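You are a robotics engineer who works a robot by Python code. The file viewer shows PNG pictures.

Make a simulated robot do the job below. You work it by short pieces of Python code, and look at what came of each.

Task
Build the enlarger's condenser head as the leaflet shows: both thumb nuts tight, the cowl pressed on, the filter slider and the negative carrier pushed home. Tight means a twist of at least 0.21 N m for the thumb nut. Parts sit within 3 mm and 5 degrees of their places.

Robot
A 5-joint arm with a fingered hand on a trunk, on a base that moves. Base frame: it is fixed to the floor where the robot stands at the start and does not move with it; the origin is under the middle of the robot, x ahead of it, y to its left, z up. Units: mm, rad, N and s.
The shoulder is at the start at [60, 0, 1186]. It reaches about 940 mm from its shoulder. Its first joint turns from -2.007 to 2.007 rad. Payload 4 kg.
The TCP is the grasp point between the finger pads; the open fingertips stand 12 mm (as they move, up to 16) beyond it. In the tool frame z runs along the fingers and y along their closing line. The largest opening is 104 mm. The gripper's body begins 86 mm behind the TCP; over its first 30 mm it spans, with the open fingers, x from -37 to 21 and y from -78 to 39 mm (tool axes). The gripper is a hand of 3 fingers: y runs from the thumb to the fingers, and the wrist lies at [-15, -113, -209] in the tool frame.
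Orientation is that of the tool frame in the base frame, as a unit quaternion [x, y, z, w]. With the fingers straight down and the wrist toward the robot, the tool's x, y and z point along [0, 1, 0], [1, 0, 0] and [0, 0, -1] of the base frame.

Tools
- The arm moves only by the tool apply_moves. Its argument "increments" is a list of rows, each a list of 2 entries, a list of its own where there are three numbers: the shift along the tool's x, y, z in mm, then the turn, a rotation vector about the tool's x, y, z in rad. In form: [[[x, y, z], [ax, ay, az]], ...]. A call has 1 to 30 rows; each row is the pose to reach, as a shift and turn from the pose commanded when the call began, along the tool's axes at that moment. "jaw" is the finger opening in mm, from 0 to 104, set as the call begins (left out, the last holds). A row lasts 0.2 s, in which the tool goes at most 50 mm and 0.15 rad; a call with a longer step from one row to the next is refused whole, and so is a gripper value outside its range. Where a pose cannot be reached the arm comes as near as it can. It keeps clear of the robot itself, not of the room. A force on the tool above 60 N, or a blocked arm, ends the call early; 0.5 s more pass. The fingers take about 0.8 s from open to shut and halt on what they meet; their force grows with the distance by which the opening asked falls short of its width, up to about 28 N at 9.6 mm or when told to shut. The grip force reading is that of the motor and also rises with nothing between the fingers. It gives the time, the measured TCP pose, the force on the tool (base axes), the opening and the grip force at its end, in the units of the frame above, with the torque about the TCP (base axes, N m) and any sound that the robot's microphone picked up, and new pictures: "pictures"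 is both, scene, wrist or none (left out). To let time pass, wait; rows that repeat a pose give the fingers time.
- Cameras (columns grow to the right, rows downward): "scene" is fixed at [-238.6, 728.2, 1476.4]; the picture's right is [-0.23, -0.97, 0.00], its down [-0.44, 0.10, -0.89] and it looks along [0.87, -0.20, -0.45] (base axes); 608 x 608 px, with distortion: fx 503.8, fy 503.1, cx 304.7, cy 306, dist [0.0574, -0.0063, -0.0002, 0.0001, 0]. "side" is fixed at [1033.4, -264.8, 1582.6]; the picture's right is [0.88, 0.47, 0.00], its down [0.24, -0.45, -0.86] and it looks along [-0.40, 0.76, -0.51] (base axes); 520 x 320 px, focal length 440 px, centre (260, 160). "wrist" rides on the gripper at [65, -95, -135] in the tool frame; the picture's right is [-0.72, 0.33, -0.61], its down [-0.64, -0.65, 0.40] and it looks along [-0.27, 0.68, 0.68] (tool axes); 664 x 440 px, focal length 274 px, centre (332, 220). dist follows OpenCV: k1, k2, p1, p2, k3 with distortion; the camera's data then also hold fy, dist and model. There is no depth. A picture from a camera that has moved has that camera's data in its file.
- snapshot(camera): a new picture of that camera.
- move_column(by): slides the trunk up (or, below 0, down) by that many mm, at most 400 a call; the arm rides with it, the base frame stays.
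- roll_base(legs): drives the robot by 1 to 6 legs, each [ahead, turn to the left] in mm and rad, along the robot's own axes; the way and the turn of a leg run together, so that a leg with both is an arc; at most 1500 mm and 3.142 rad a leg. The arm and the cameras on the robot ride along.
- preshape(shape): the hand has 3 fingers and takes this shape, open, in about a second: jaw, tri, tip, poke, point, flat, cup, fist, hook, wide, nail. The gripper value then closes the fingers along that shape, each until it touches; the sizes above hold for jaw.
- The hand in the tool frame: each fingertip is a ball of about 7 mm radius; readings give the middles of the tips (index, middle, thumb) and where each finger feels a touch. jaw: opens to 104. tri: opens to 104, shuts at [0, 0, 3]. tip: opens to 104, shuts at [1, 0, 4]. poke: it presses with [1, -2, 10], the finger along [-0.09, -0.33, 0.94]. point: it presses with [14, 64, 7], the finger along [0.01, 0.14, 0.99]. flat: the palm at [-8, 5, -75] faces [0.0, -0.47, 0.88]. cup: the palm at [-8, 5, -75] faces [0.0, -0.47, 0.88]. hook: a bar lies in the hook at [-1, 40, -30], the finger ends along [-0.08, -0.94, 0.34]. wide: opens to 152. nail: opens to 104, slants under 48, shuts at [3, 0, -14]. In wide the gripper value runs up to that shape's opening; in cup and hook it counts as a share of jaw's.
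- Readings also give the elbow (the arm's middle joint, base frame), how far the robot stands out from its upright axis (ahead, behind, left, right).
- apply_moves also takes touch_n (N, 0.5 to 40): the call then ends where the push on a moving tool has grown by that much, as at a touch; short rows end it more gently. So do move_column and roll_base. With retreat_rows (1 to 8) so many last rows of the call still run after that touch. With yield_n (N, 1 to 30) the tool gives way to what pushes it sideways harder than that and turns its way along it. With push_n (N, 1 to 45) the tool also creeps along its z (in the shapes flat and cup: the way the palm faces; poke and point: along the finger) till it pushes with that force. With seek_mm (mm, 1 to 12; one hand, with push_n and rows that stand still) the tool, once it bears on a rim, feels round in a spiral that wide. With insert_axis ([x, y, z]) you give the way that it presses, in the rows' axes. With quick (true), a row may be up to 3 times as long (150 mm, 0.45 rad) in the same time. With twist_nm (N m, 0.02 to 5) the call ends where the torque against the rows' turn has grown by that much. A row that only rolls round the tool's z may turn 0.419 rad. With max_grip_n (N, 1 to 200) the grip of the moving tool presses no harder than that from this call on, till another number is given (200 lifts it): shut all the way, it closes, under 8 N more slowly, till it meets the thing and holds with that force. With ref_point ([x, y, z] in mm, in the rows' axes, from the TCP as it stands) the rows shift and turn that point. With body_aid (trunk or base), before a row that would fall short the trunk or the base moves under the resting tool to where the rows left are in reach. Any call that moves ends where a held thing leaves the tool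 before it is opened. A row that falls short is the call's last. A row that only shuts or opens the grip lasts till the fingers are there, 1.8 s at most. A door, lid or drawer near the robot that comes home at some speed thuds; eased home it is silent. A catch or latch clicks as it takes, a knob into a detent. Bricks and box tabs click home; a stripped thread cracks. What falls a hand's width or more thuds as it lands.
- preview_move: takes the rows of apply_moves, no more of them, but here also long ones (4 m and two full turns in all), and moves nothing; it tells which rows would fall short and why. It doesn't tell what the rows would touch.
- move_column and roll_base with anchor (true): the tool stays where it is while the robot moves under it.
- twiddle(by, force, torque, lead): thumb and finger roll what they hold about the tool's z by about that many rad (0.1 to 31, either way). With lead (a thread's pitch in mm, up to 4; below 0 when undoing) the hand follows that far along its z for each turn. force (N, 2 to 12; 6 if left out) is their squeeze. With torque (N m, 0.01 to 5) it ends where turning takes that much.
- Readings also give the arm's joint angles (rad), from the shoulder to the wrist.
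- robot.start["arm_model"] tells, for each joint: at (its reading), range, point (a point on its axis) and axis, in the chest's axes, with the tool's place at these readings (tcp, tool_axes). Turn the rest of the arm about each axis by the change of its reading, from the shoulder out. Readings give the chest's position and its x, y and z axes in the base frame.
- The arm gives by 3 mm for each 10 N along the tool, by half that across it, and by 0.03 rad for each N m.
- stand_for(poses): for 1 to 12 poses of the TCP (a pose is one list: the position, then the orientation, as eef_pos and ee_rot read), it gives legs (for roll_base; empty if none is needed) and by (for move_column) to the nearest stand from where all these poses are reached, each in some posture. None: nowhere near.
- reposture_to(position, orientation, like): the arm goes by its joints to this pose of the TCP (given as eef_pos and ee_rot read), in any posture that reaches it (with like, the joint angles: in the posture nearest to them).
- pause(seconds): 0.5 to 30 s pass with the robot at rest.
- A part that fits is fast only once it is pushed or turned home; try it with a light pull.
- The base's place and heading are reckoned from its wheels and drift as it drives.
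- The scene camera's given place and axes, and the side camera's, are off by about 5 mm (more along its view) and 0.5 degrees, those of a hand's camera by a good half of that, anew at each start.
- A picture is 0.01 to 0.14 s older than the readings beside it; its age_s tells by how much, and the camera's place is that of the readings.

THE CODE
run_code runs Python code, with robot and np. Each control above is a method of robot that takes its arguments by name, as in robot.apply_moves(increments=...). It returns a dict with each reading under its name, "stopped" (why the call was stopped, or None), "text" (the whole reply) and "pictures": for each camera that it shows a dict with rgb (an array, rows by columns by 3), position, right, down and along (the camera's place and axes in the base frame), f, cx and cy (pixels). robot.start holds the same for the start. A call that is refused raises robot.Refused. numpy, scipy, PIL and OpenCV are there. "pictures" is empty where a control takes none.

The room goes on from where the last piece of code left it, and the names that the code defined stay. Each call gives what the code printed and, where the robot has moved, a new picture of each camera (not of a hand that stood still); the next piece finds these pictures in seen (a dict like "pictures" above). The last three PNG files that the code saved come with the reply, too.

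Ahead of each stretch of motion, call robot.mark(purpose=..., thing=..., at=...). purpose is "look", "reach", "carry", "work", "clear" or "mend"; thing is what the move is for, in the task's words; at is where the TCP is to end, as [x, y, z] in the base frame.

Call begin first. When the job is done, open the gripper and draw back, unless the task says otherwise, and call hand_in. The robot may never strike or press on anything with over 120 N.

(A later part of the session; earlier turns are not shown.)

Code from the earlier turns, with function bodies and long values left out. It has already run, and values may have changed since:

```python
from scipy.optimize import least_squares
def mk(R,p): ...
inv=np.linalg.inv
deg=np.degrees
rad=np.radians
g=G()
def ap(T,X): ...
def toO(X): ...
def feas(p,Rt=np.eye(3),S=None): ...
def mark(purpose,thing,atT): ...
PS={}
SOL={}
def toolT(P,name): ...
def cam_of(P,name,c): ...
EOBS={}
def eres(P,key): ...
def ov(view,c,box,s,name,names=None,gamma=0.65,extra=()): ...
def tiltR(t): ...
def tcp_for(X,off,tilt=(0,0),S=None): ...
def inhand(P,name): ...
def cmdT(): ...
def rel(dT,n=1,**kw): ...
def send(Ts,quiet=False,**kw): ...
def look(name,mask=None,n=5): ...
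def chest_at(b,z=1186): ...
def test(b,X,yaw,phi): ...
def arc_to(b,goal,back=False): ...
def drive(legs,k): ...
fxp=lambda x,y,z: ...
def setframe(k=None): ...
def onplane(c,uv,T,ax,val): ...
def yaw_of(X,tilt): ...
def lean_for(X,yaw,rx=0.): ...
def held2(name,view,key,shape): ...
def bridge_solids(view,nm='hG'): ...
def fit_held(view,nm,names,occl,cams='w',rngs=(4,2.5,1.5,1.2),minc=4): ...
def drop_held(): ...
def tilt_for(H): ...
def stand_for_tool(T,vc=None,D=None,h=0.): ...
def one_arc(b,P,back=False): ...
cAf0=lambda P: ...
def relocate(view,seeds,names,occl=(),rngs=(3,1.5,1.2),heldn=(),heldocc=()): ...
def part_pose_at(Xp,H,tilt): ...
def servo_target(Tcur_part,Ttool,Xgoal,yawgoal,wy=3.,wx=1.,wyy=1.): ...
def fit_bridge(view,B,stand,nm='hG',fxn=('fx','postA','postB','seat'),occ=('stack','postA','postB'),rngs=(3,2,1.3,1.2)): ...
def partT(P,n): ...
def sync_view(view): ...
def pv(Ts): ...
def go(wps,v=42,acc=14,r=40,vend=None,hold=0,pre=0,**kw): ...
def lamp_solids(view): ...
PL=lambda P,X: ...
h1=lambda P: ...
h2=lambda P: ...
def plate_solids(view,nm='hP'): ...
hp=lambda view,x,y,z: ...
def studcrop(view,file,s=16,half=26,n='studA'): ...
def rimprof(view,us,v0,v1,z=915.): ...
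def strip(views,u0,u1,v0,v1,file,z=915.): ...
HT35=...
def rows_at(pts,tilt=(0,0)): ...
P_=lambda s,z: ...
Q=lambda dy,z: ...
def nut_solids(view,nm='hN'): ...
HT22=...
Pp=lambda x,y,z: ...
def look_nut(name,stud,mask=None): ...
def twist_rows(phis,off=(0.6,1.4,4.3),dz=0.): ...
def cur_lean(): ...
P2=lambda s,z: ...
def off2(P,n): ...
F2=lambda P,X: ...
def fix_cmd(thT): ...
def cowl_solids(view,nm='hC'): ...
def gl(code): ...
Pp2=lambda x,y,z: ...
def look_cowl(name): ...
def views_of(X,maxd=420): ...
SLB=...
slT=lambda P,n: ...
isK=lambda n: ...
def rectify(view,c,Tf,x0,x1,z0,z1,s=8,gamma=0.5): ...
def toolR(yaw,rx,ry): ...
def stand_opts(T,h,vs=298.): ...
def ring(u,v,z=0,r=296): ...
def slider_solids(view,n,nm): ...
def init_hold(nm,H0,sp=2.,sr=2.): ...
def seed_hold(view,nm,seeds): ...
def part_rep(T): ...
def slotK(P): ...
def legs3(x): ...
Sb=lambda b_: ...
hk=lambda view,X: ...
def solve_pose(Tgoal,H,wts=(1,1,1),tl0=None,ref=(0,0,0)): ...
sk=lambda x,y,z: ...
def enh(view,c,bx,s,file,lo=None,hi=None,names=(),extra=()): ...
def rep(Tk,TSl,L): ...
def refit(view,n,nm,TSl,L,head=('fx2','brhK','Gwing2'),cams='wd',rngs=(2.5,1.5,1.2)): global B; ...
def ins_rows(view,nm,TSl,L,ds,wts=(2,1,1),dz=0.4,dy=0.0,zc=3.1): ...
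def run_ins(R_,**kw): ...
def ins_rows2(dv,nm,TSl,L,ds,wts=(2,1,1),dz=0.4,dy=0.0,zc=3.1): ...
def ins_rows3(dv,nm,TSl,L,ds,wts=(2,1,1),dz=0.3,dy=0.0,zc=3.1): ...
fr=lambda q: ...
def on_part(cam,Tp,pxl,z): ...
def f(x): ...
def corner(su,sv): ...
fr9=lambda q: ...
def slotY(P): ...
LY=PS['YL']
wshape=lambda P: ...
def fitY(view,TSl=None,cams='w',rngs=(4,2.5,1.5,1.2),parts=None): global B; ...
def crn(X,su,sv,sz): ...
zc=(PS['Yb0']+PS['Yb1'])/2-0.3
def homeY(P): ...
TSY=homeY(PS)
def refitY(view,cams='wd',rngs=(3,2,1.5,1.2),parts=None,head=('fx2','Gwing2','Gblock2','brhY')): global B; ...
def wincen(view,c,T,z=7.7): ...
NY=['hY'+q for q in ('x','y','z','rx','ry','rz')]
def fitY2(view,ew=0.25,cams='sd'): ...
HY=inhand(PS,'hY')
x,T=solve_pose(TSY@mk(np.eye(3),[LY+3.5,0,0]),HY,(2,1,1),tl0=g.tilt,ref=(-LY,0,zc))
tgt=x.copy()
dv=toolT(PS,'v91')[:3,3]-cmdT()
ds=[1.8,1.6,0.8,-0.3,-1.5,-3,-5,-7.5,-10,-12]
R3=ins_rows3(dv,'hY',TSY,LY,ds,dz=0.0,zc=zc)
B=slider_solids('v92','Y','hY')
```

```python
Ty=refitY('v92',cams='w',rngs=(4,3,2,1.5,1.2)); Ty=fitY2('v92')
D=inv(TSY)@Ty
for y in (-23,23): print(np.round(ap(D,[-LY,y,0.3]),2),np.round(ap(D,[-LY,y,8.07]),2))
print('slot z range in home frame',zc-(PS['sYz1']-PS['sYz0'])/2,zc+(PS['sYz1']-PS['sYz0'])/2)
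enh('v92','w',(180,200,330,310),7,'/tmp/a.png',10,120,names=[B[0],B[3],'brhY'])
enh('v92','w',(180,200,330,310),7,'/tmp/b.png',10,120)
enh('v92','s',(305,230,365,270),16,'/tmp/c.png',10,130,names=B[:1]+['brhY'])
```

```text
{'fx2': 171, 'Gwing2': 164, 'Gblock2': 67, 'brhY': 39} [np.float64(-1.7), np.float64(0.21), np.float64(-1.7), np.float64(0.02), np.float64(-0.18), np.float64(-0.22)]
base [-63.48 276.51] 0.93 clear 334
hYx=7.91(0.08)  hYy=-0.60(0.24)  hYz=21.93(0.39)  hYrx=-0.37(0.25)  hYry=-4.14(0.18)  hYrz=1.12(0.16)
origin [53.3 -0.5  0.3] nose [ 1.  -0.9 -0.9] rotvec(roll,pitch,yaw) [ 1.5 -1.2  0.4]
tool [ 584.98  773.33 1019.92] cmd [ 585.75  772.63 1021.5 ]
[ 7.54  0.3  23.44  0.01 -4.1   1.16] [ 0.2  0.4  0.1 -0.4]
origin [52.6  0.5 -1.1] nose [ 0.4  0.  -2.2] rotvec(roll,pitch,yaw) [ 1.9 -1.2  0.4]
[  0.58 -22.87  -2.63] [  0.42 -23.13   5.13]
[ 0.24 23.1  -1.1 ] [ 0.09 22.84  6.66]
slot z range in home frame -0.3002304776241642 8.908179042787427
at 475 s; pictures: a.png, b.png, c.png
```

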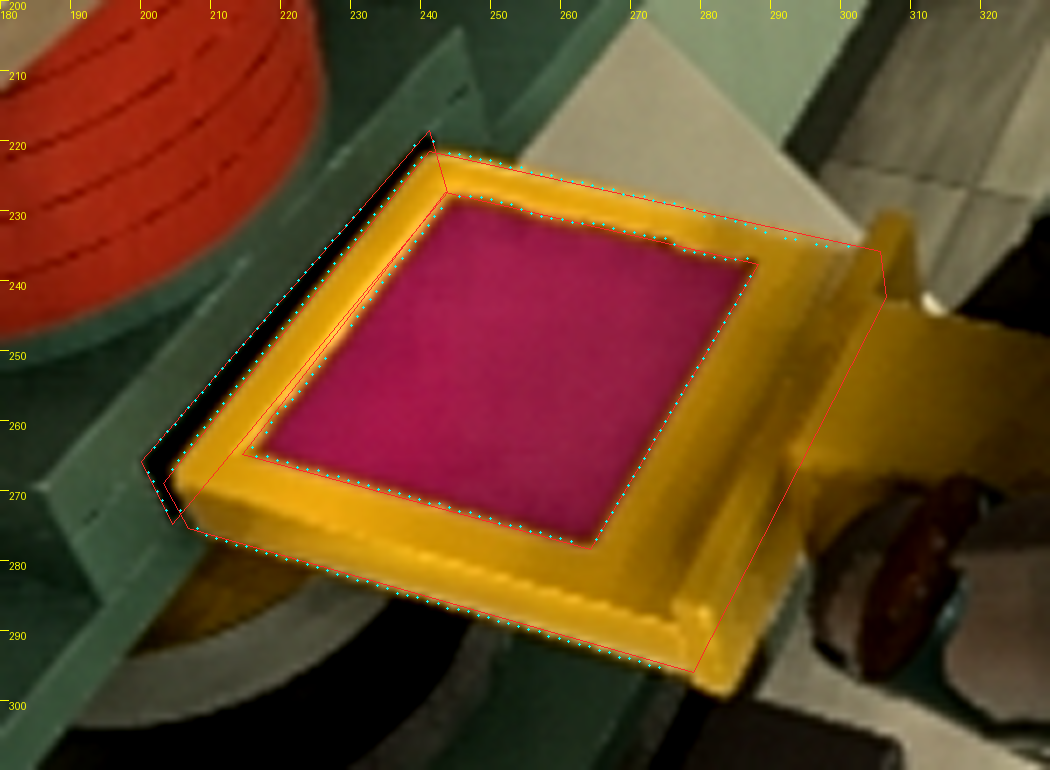

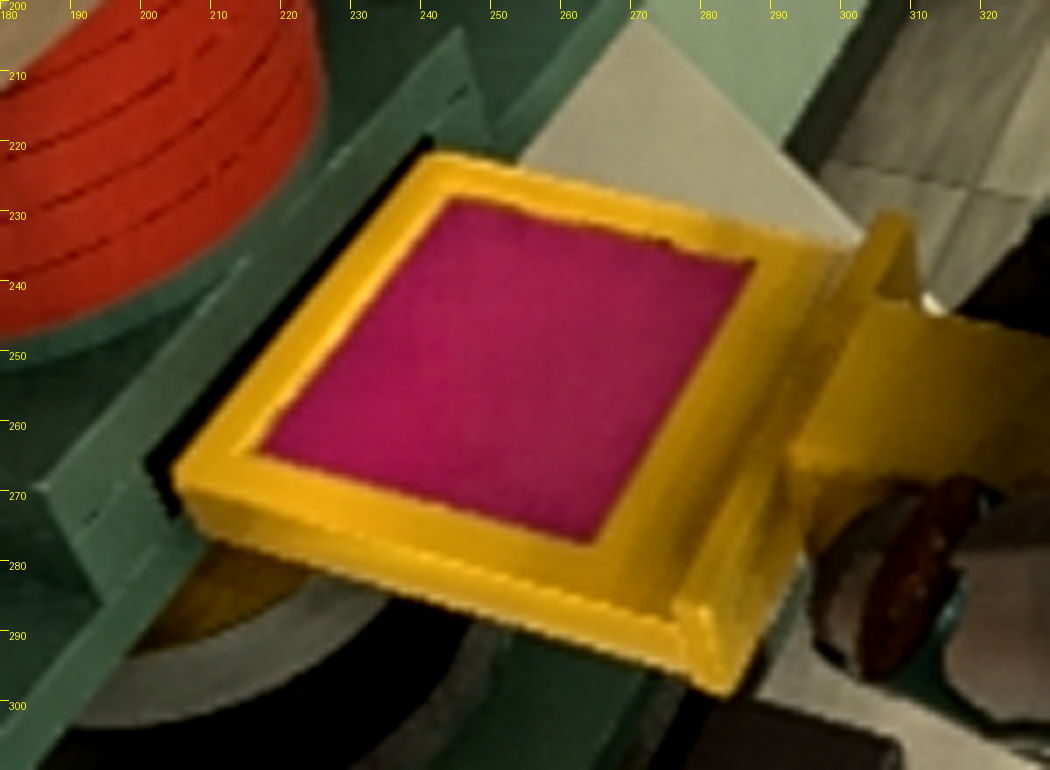

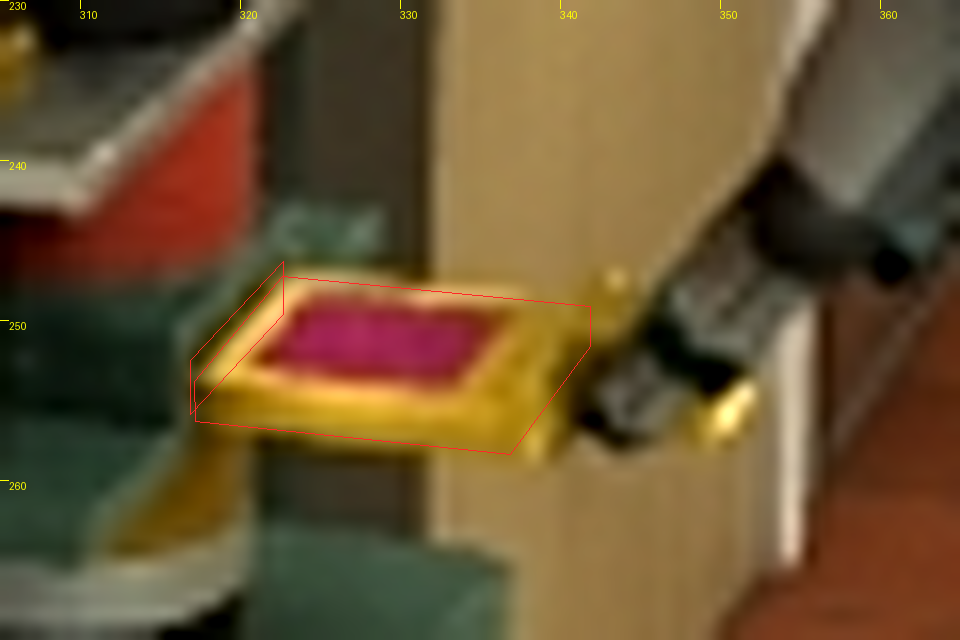

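```python
dv=toolT(PS,'v92')[:3,3]-cmdT(); print(dv)
HY=inhand(PS,'hY'); t0=g.tilt.copy()
x,T=solve_pose(TSY@mk(np.eye(3),[LY+2.2,0,0]),HY,(2,1,1),tl0=g.tilt,ref=(-LY,0,zc)); print(np.round(x[:3]-dv-cmdT(),2),deg(x[3:]),deg(t0)); rep(T,TSY,LY)
print('model at the present command'); rep(g.T_TO@feas(toO(cmdT()+dv),tiltR(g.tilt))@HY,TSY,LY); rep(Ty,TSY,LY)
```

```text
[-0.78  0.7  -1.58]
[-1.17 -1.94  1.23] [-0.25 41.25] [-2.19 40.51]
origin [54.4 -0.6  0.4] nose [2.2 0.  0. ] rotvec(roll,pitch,yaw) [ 0.1 -0.4 -0.7]
model at the present command
origin [52.6  0.4 -1.1] nose [ 0.4 -0.1 -2.2] rotvec(roll,pitch,yaw) [ 1.5 -1.2  0.5]
origin [52.6  0.5 -1.1] nose [ 0.4  0.  -2.2] rotvec(roll,pitch,yaw) [ 1.9 -1.2  0.4]
at 475 s; pictures: none, as the robot has not moved
```

```python
tl=np.array([rad(-0.7),x[4]])
Xn=ap(TSY,[2.2,0,zc]); p=tcp_for(Xn,ap(HY,[-LY,0,zc]),tl)-dv; print(p-cmdT())
p0=cmdT(); Ts=[feas(toO(p0+[0,-1.2,0]),tiltR(t0)),feas(toO((p0+p)/2+[0,-1,0]),tiltR((t0+tl)/2)),feas(toO(p),tiltR(tl))]
r=send(Ts); g.tilt=tl
look('v93',HT22)
Ty=refitY('v93',cams='w',rngs=(4,3,2,1.5,1.2)); Ty=fitY2('v93')
D=inv(TSY)@Ty
for y in (-23,23): print(np.round(ap(D,[-LY,y,0.3]),2),np.round(ap(D,[-LY,y,8.07]),2))
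enh('v93','w',(180,200,330,310),7,'/tmp/a.png',10,120,names=[B[0],B[3],'brhY'])
enh('v93','d',(335,215,415,285),12,'/tmp/c.png',names=B[:1]+['brhY'])
```

```text
[-1.01 -1.95  1.23]
t 475.5 TCP(T) [ 583.74  771.09 1022.1 ] yaw -3.2 z [0.05, 0.657, -0.752] F [0.1, -0.3, 0.3] M [-0.03, 0.0, 0.01] w 14.7 gf 13.4 stop None
    touch : [[0.5, 10.6, 3.6], None, [0.3, -9.9, 2.2]]
    joints allow a turn about the tool's z of : [0.0, 0.0]
    err [-0.15 -1.03  0.69] [-0.0002, -0.0004, -0.0119] rows 3
{'fx2': 164, 'Gwing2': 159, 'Gblock2': 60, 'brhY': 22} [np.float64(-1.71), np.float64(0.06), np.float64(-1.03), np.float64(-0.09), np.float64(-0.24), np.float64(-0.08)]
base [-63.52 276.94] 0.94 clear 334
hYx=8.32(0.08)  hYy=-0.76(0.23)  hYz=21.77(0.38)  hYrx=-0.18(0.24)  hYry=-3.85(0.18)  hYrz=1.00(0.15)
origin [54.9 -2.1  2.4] nose [ 2.7 -1.5  2.4] rotvec(roll,pitch,yaw) [ 1.  -0.  -0.6]
tool [ 583.38  771.37 1021.36] cmd [ 584.72  770.68 1022.73]
[ 7.82  0.45 23.79  0.24 -3.55  1.17] [ 0.3  0.2  0.1 -0.4]
origin [54.  -0.8  0.6] nose [ 1.8 -0.4  0.8] rotvec(roll,pitch,yaw) [ 1.4  0.3 -0.4]
[  1.61 -23.36   0.55] [  1.64 -23.55   8.32]
[ 1.97 22.63  1.7 ] [ 2.01 22.44  9.46]
at 475 s; pictures: scene, wrist, side, a.png, c.png
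```

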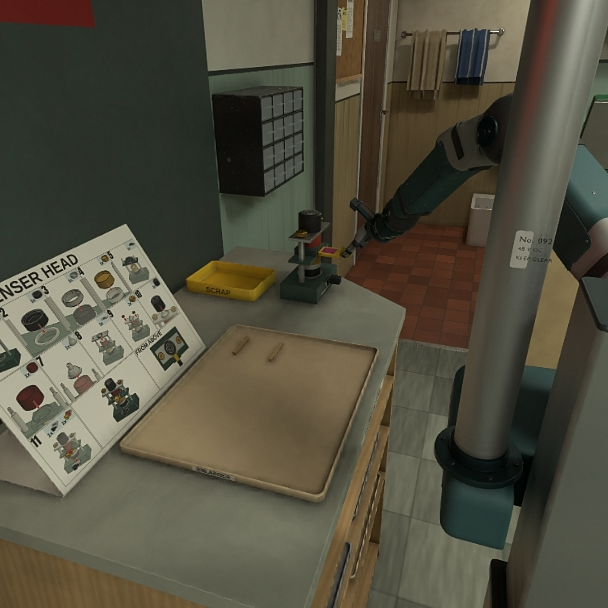

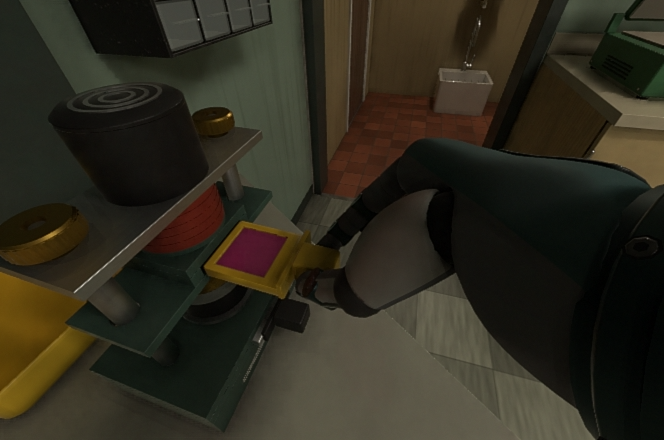

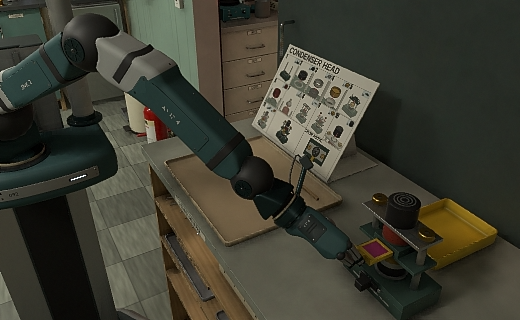

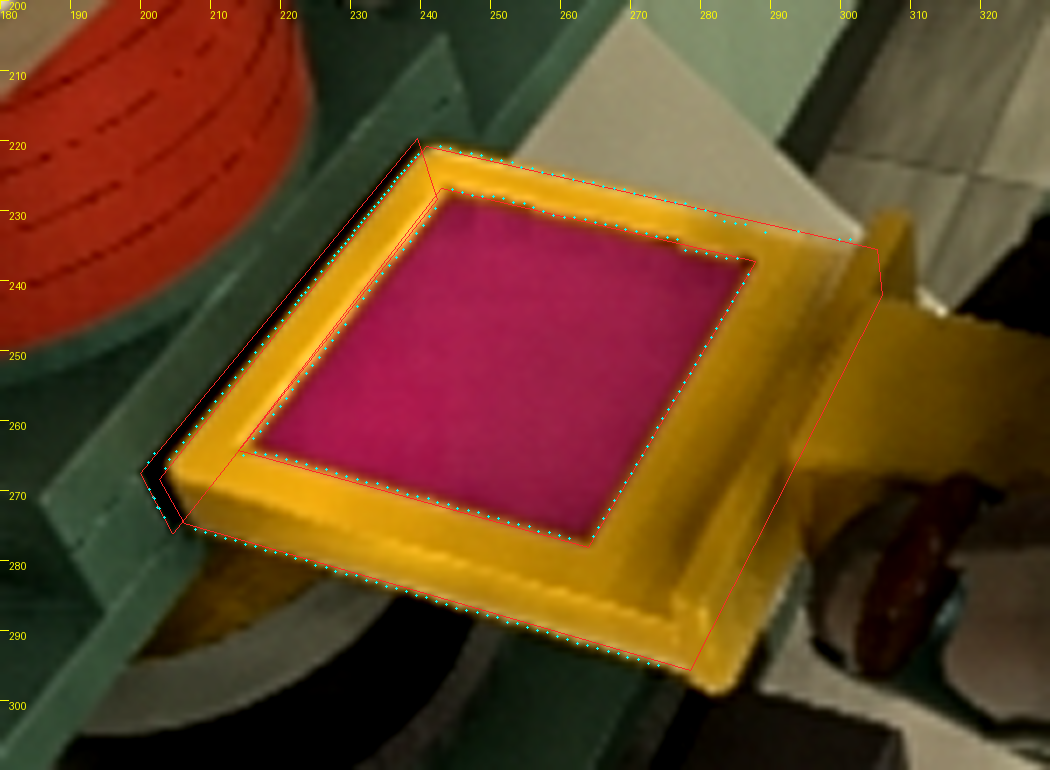

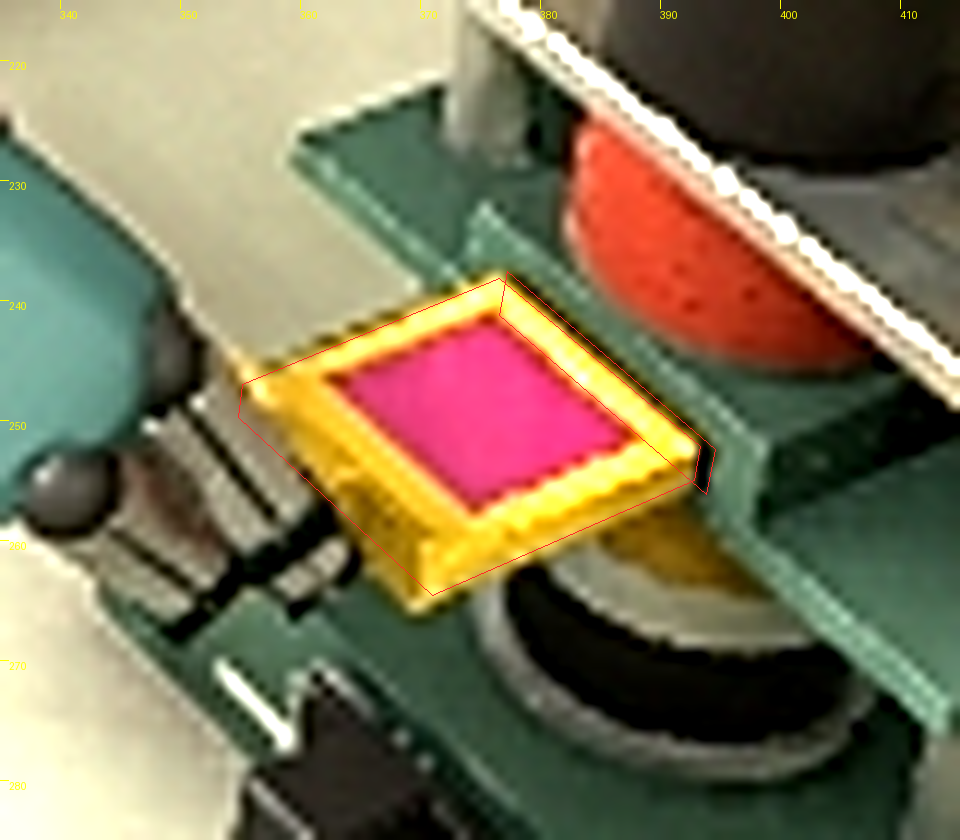

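```python
dv=toolT(PS,'v93')[:3,3]-cmdT(); HY=inhand(PS,'hY'); t0=g.tilt.copy()
Tm=g.T_TO@feas(toO(cmdT()+dv),tiltR(g.tilt))@HY; rep(Tm,TSY,LY)
n0=ap(Tm,[-LY,0,zc]); dirY=-TSY[:3,0]; R4=[]
for i,d in enumerate([0.4,1.1,1.9,2.8,3.8,5,6.5,8.5,11,13.5]):
    a=min(1,(i+1)/2); tl=t0+a*rad(np.array([0.7,0.0]))+rad(np.array([0,0.02*d]))
    Xn=n0+dirY*d+a*(TSY[:3,1]*0.3+np.array([0,0,-0.4]))
    p=tcp_for(Xn,ap(HY,[-LY,0,zc]),tl)-dv; R4.append((feas(toO(p),tiltR(tl)),tl,p))
print(np.round([a[2]-cmdT() for a in R4],2))
r=run_ins(R4,touch_n=2.2)
look('v94',HT22); drop_held(); B=slider_solids('v94','Y','hY')
enh('v94','w',(180,200,330,310),7,'/tmp/a.png',10,120,names=[B[0],'brhY'])
enh('v94','d',(335,215,415,285),12,'/tmp/c.png',names=B[:1]+['brhY'])
```

```text
origin [54.  -0.9  0.5] nose [ 1.8 -0.4  0.6] rotvec(roll,pitch,yaw) [ 0.7  0.1 -0.6]
[[ 0.05  0.4  -0.21]
 [ 0.13  1.1  -0.44]
 [ 0.19  1.89 -0.46]
 [ 0.26  2.79 -0.48]
 [ 0.34  3.78 -0.51]
 [ 0.44  4.98 -0.54]
 [ 0.56  6.47 -0.57]
 [ 0.72  8.45 -0.63]
 [ 0.92 10.94 -0.69]
 [ 1.12 13.43 -0.76]]
t 477.9 TCP(T) [ 584.23  784.52 1022.5 ] yaw -3.3 z [0.039, 0.664, -0.747] F [-0.4, 1.0, -0.7] M [0.02, 0.01, 0.01] w 14.7 gf 14.0 stop None
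    touch : [[-0.1, 9.9, 3.8], None, [0.2, -10.2, 3.2]]
    joints allow a turn about the tool's z of : [0.0, 0.0]
    err [ 0.59 -1.63 -0.18] [0.0006, 0.0032, -0.0041] rows 10
at 478 s; pictures: scene, wrist, side, a.png, c.png
```

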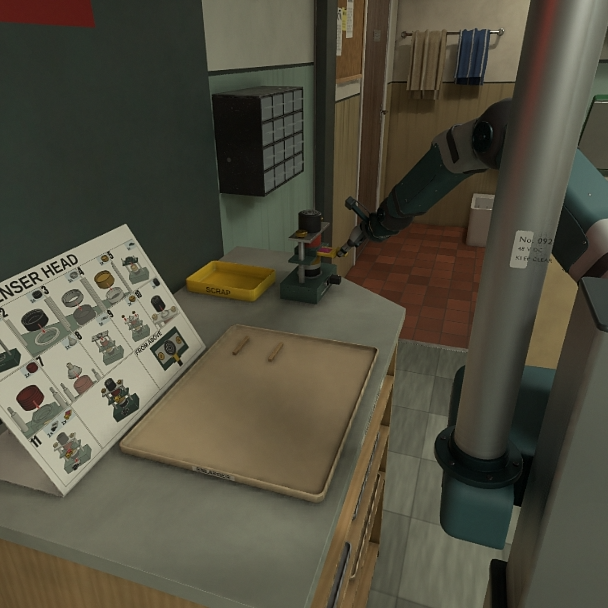

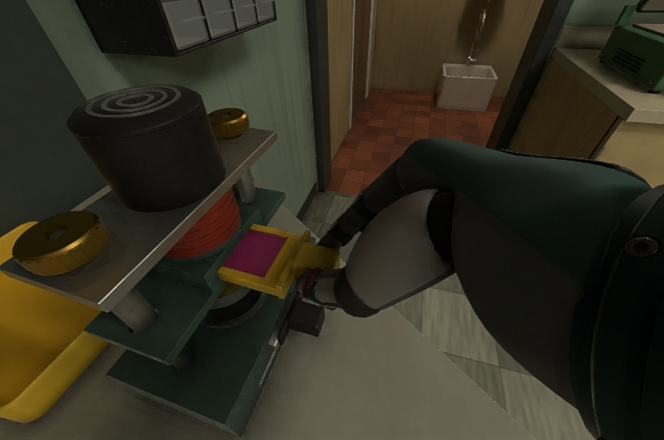

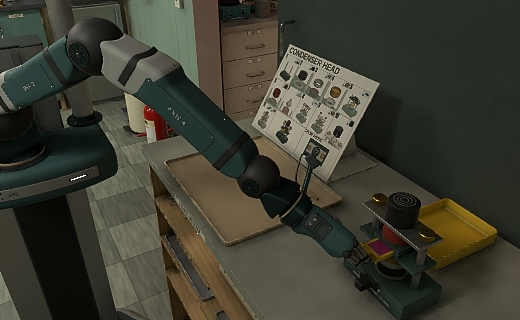

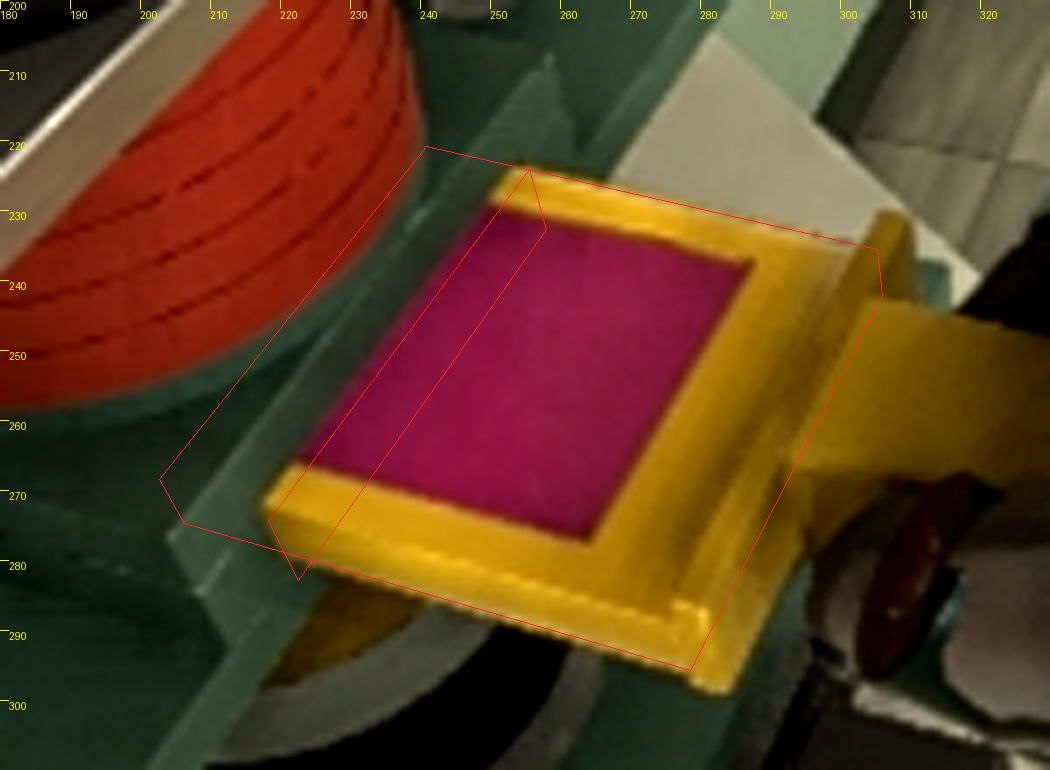

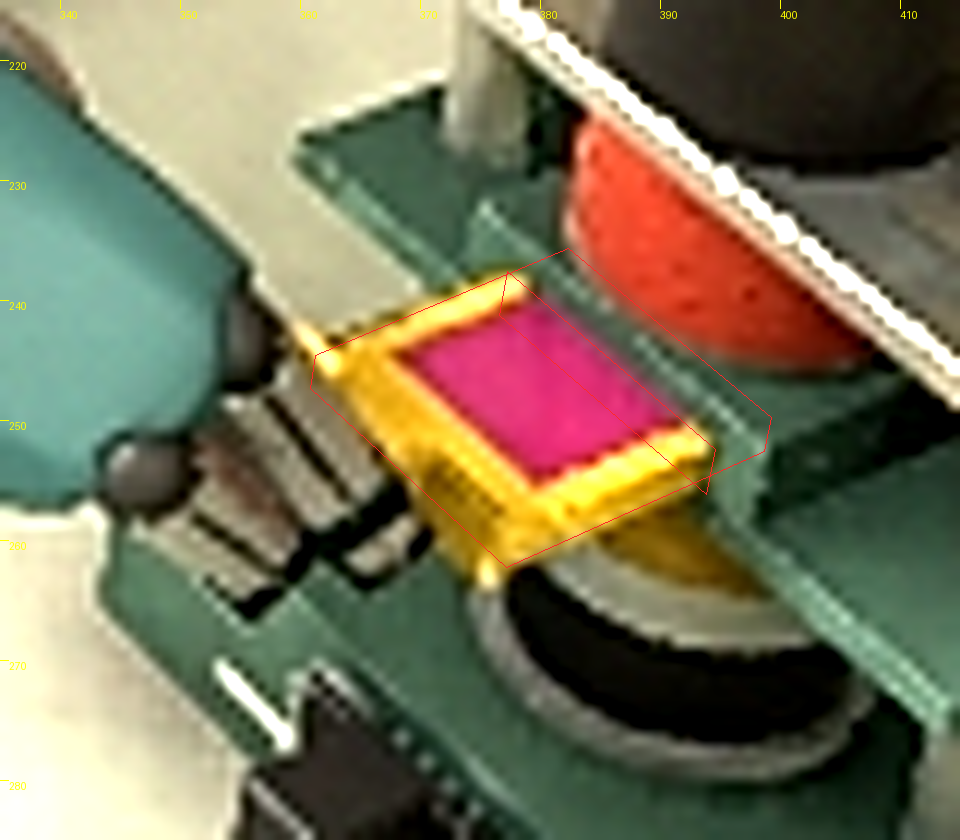

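```python
t0=g.tilt.copy(); p0=cmdT(); R5=[]
for d in [2,5,9,13,17,21,25,29,32,34.5,36.5,38,39.2,40.2,41,41.8,42.6,43.4]:
    tl=t0+rad(np.array([0.005*d,0.02*d])); p=p0+dirY*d+np.array([0.6,0,-0.5])*min(1,d/20); R5.append((feas(toO(p),tiltR(tl)),tl,p))
print(pv([a[0] for a in R5])[:60])
mark('work','filter slider',R5[-1][2])
r=run_ins(R5,touch_n=4,max_grip_n=10)
print('F in T',g.T_TO[:3,:3]@np.array(r['ft_force']))
look('v95',HT22); drop_held(); B=slider_solids('v95','Y','hY')
enh('v95','w',(220,200,370,320),7,'/tmp/a.png',10,120,names=[])
SOL['YflH']=lambda P:np.array([ap(homeY(P),X) for X in SLB['fl'](P,'Y')]); SOL['YhH']=lambda P:np.array([ap(homeY(P),X) for X in SLB['h'](P,'Y')])
enh('v95','d',(335,215,415,285),12,'/tmp/c.png',names=['YflH'])
enh('v95','s',(295,225,355,275),14,'/tmp/b.png',10,130,names=['YflH','Pwing2'])
```

```text
every row is in reach
t 482.0 TCP(T) [ 586.5  824.9 1021.1] yaw -1.5 z [0.02, 0.675, -0.737] F [-1.2, -1.7, -0.8] M [-0.03, -0.02, -0.05] w 15.2 gf 10.1 stop stopped in row 18: the force on the tool changed by as much as was asked; the commanded pose now lies on the row's line, as far along as the tool got
    touch : [[0.4, 10.0, 4.1], None, [-0.5, -9.9, 2.9]]
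    joints allow a turn about the tool's z of : [0.0, 0.0]
    stopped in row 18 : the force on the tool changed by as much as was asked; the commanded pose now lies on the row's line, as far along as the tool got
    err [-2.19 -0.92 -1.49] [-0.0022, 0.002, -0.0049] rows 18
F in T [-0.25 -2.07 -0.8 ]
at 482 s; pictures: scene, wrist, side, a.png, c.png, b.png
```

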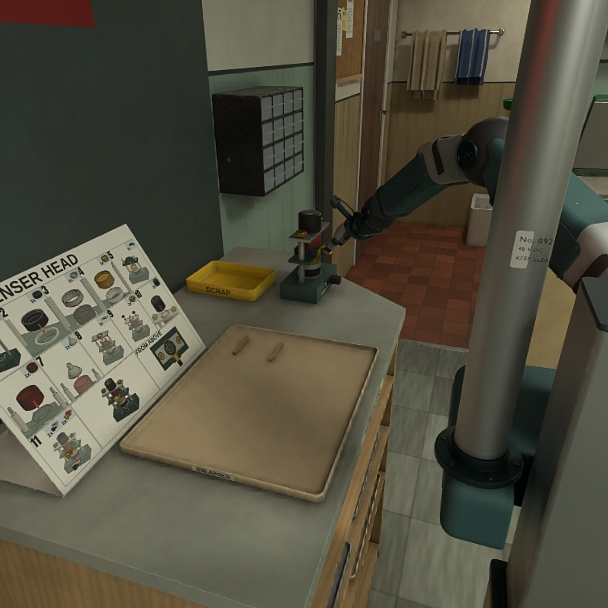

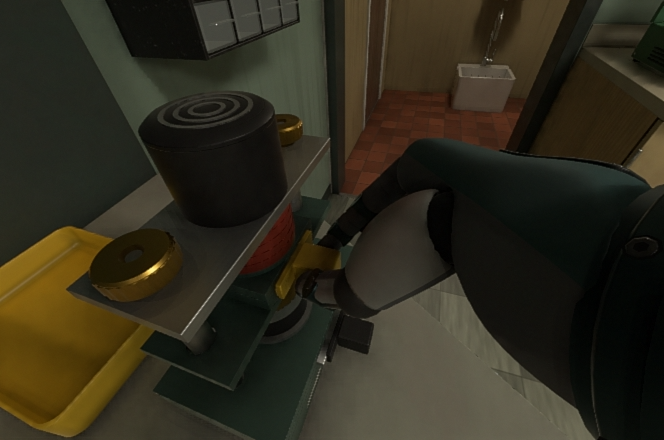

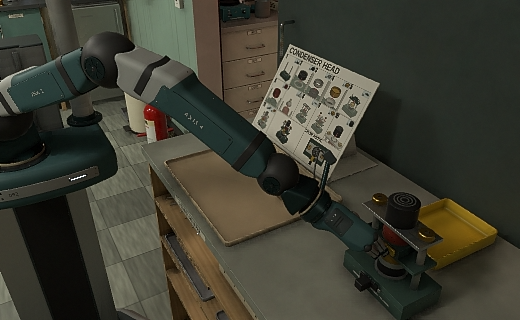

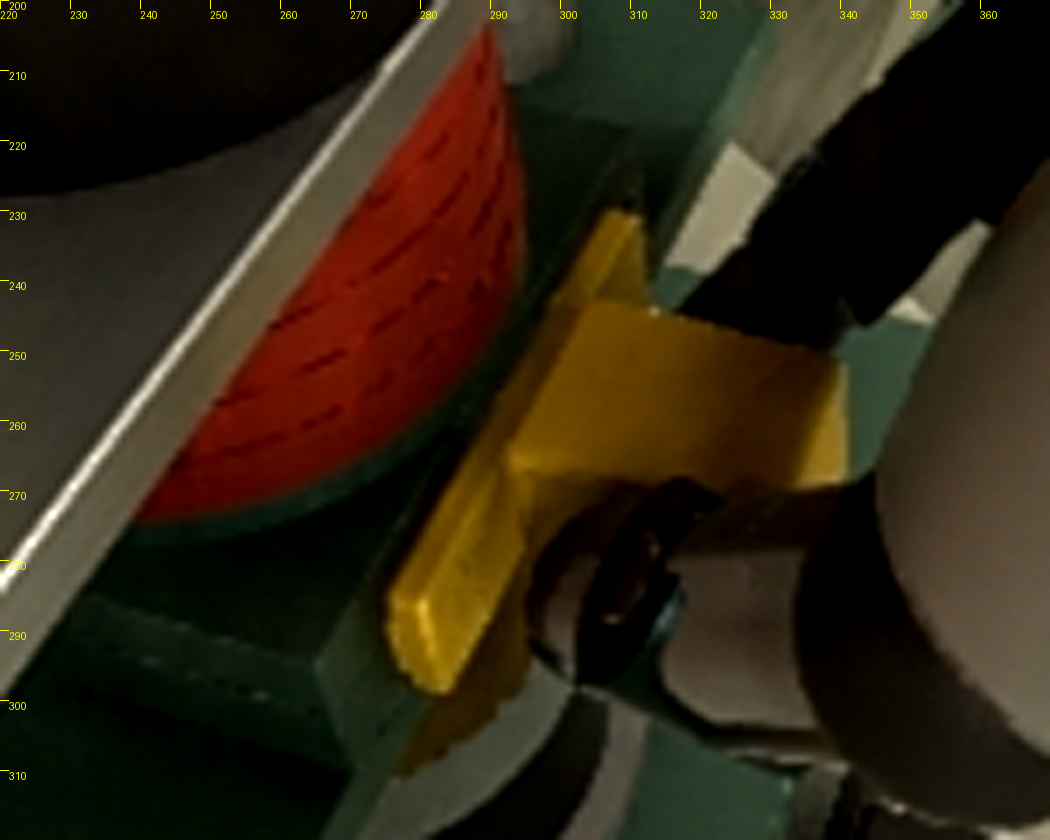

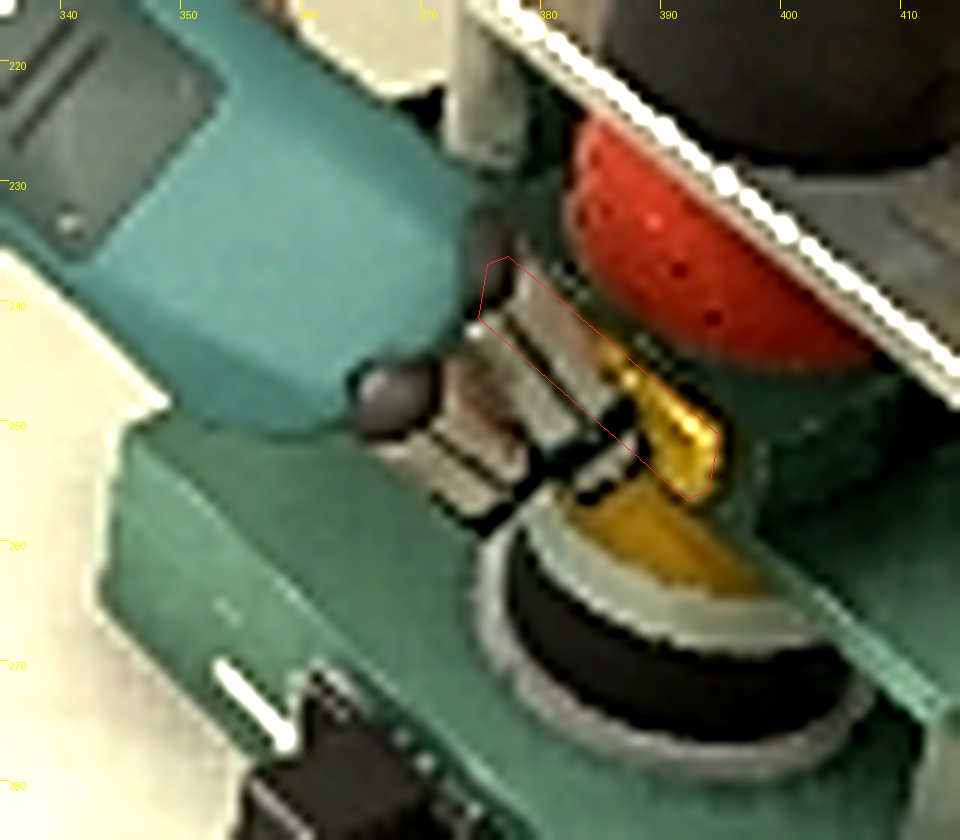

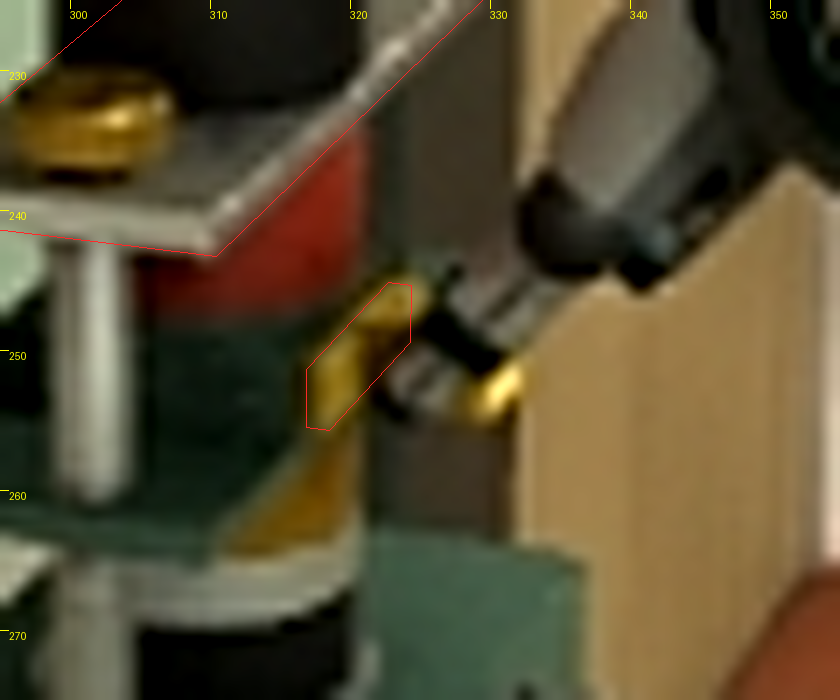

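```python
mark('clear','filter slider',cmdT()-dirY*34)
r=rel([dirY*0.6,dirY*1.0,dirY*1.0,dirY*1.0]+[-dirY*d+np.array([0,0,0.05*d]) for d in (3,10,19,27,32,34)],jaw=38)
look('v96',HT35)
enh('v96','w',(170,190,350,330),6,'/tmp/a.png',10,120,names=['YflH','YhH'])
enh('v96','d',(345,215,415,285),12,'/tmp/c.png',names=['YflH','YhH'])
enh('v96','s',(295,225,355,295),13,'/tmp/b.png',10,130,names=['YflH','YhH','KflH','KhH'])
```

```text
t 485.2 TCP(T) [ 585.8   792.18 1021.4 ] yaw -3.3 z [0.044, 0.671, -0.74] F [-0.6, 0.1, -0.2] M [-0.01, -0.02, 0.01] w 37.9 gf 0.1 stop None
    joints allow a turn about the tool's z of : [0.0, 0.0]
    err [-0.    0.04  1.89] [-0.0032, -0.0017, -0.0116] rows 10
at 485 s; pictures: scene, wrist, side, a.png, c.png, b.png
```

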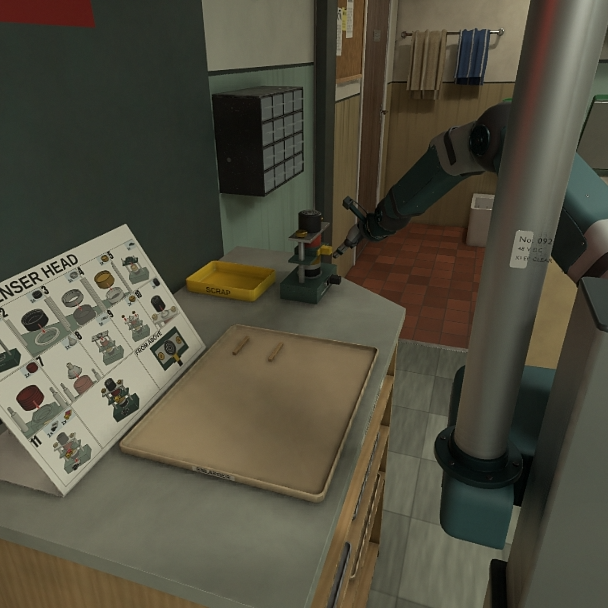

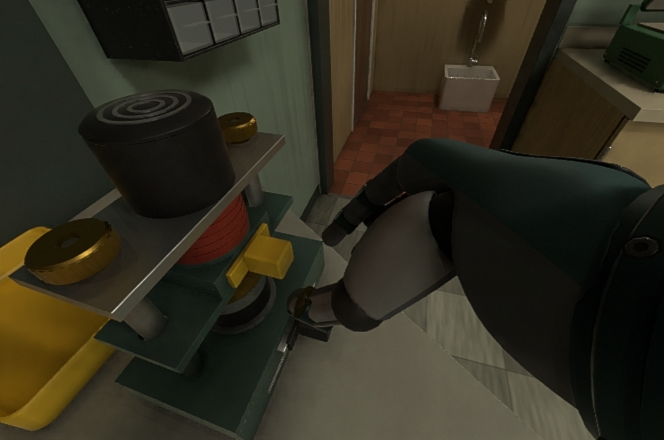

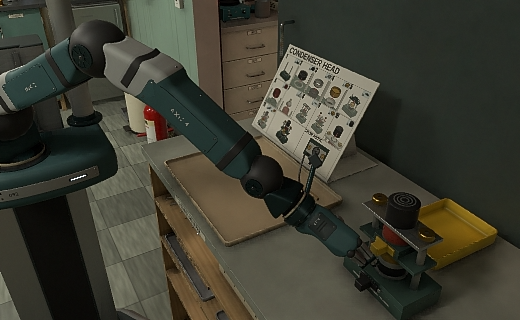

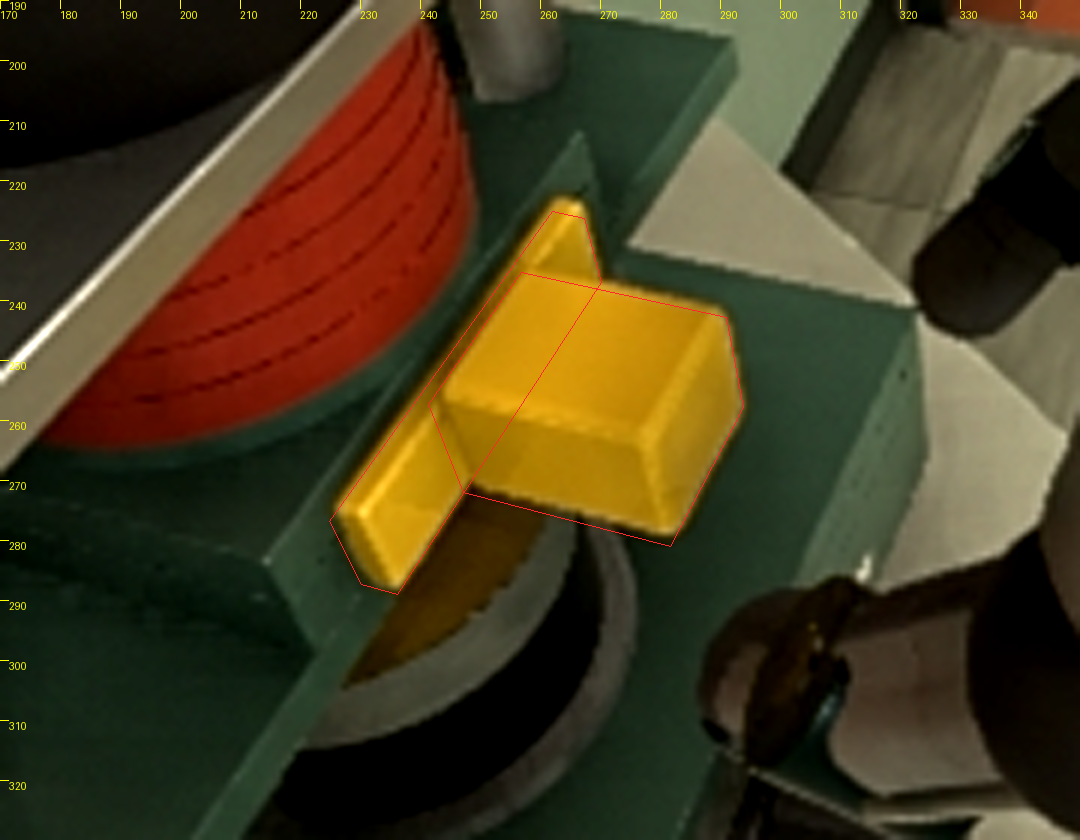

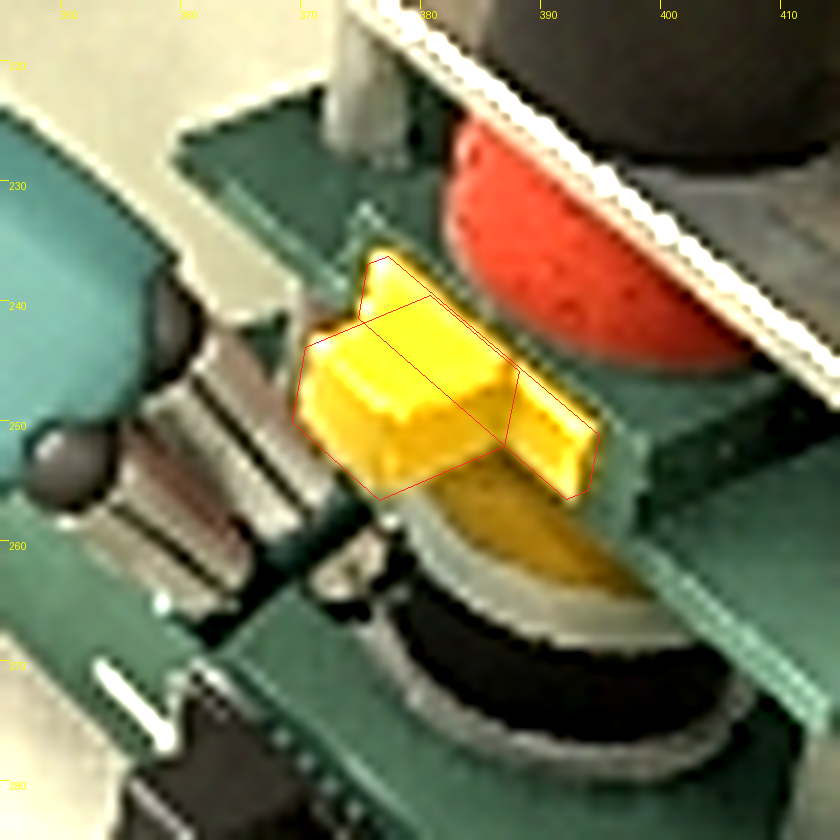

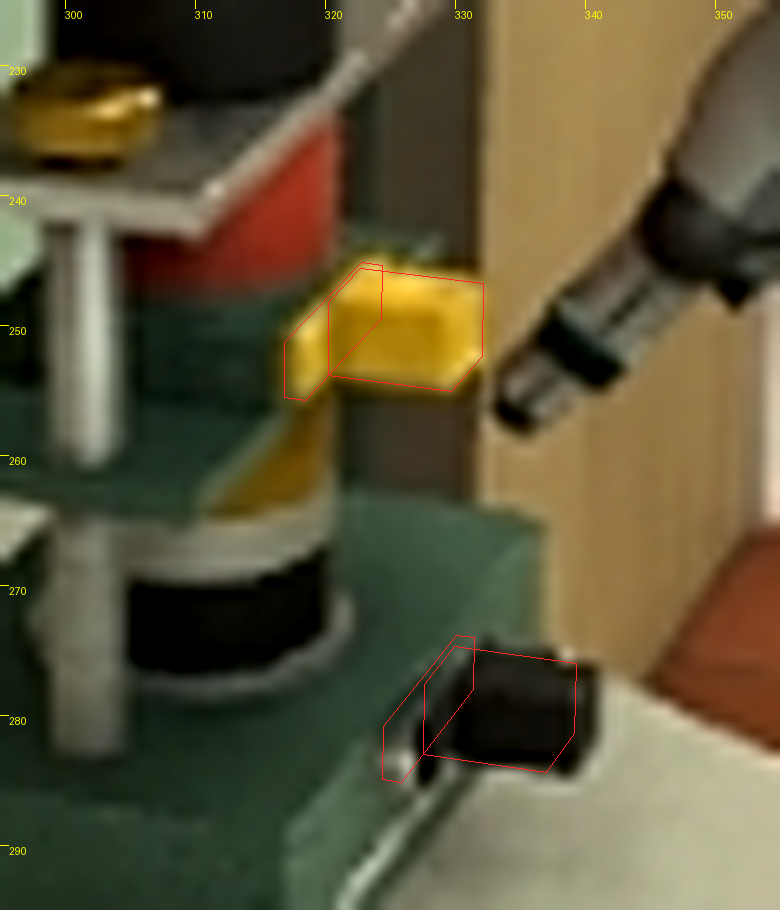

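```python
TS=slotK(PS); dirK=-TS[:3,0]
tl=rad(np.array([0.,41.])); Xc=ap(TS,[30+5+9.5+7,0,10.2])
p=tcp_for(Xc,np.array([0.8,0,3.2]),tl)+np.array([0.5,0,0.8]); print(p)
mark('mend','negative carrier',p+dirK*12)
r=go([list(p+[0,-4,35])+list(tl),list(p)+list(tl)],v=18,acc=6,r=25,jaw=3)
print(r['fingertips'])
look('v97',HT22)
enh('v97','w',(210,190,390,330),6,'/tmp/a.png',5,100,names=['KflH','KhH'])
enh('v97','s',(305,255,365,300),15,'/tmp/b.png',10,130,names=['KflH','KhH'])
```

```text
[585.85 771.19 942.19]
t 487.2 TCP(T) [588.24 771.13 944.2 ] yaw -3.6 z [0.049, 0.654, -0.755] F [0.1, 0.0, -0.3] M [-0.01, 0.0, 0.03] w 3.2 gf 0.1 stop None
    joints allow a turn about the tool's z of : [0.0, 0.0]
    err [ 1.4   2.39 -1.45] [-0.0038, -0.0009, -0.0107] rows 8
[[-0.1, 8.0, 4.7], [-8.5, -4.2, -47.2], [0.4, -10.2, 2.9]]
at 487 s; pictures: scene, wrist, side, a.png, b.png
```

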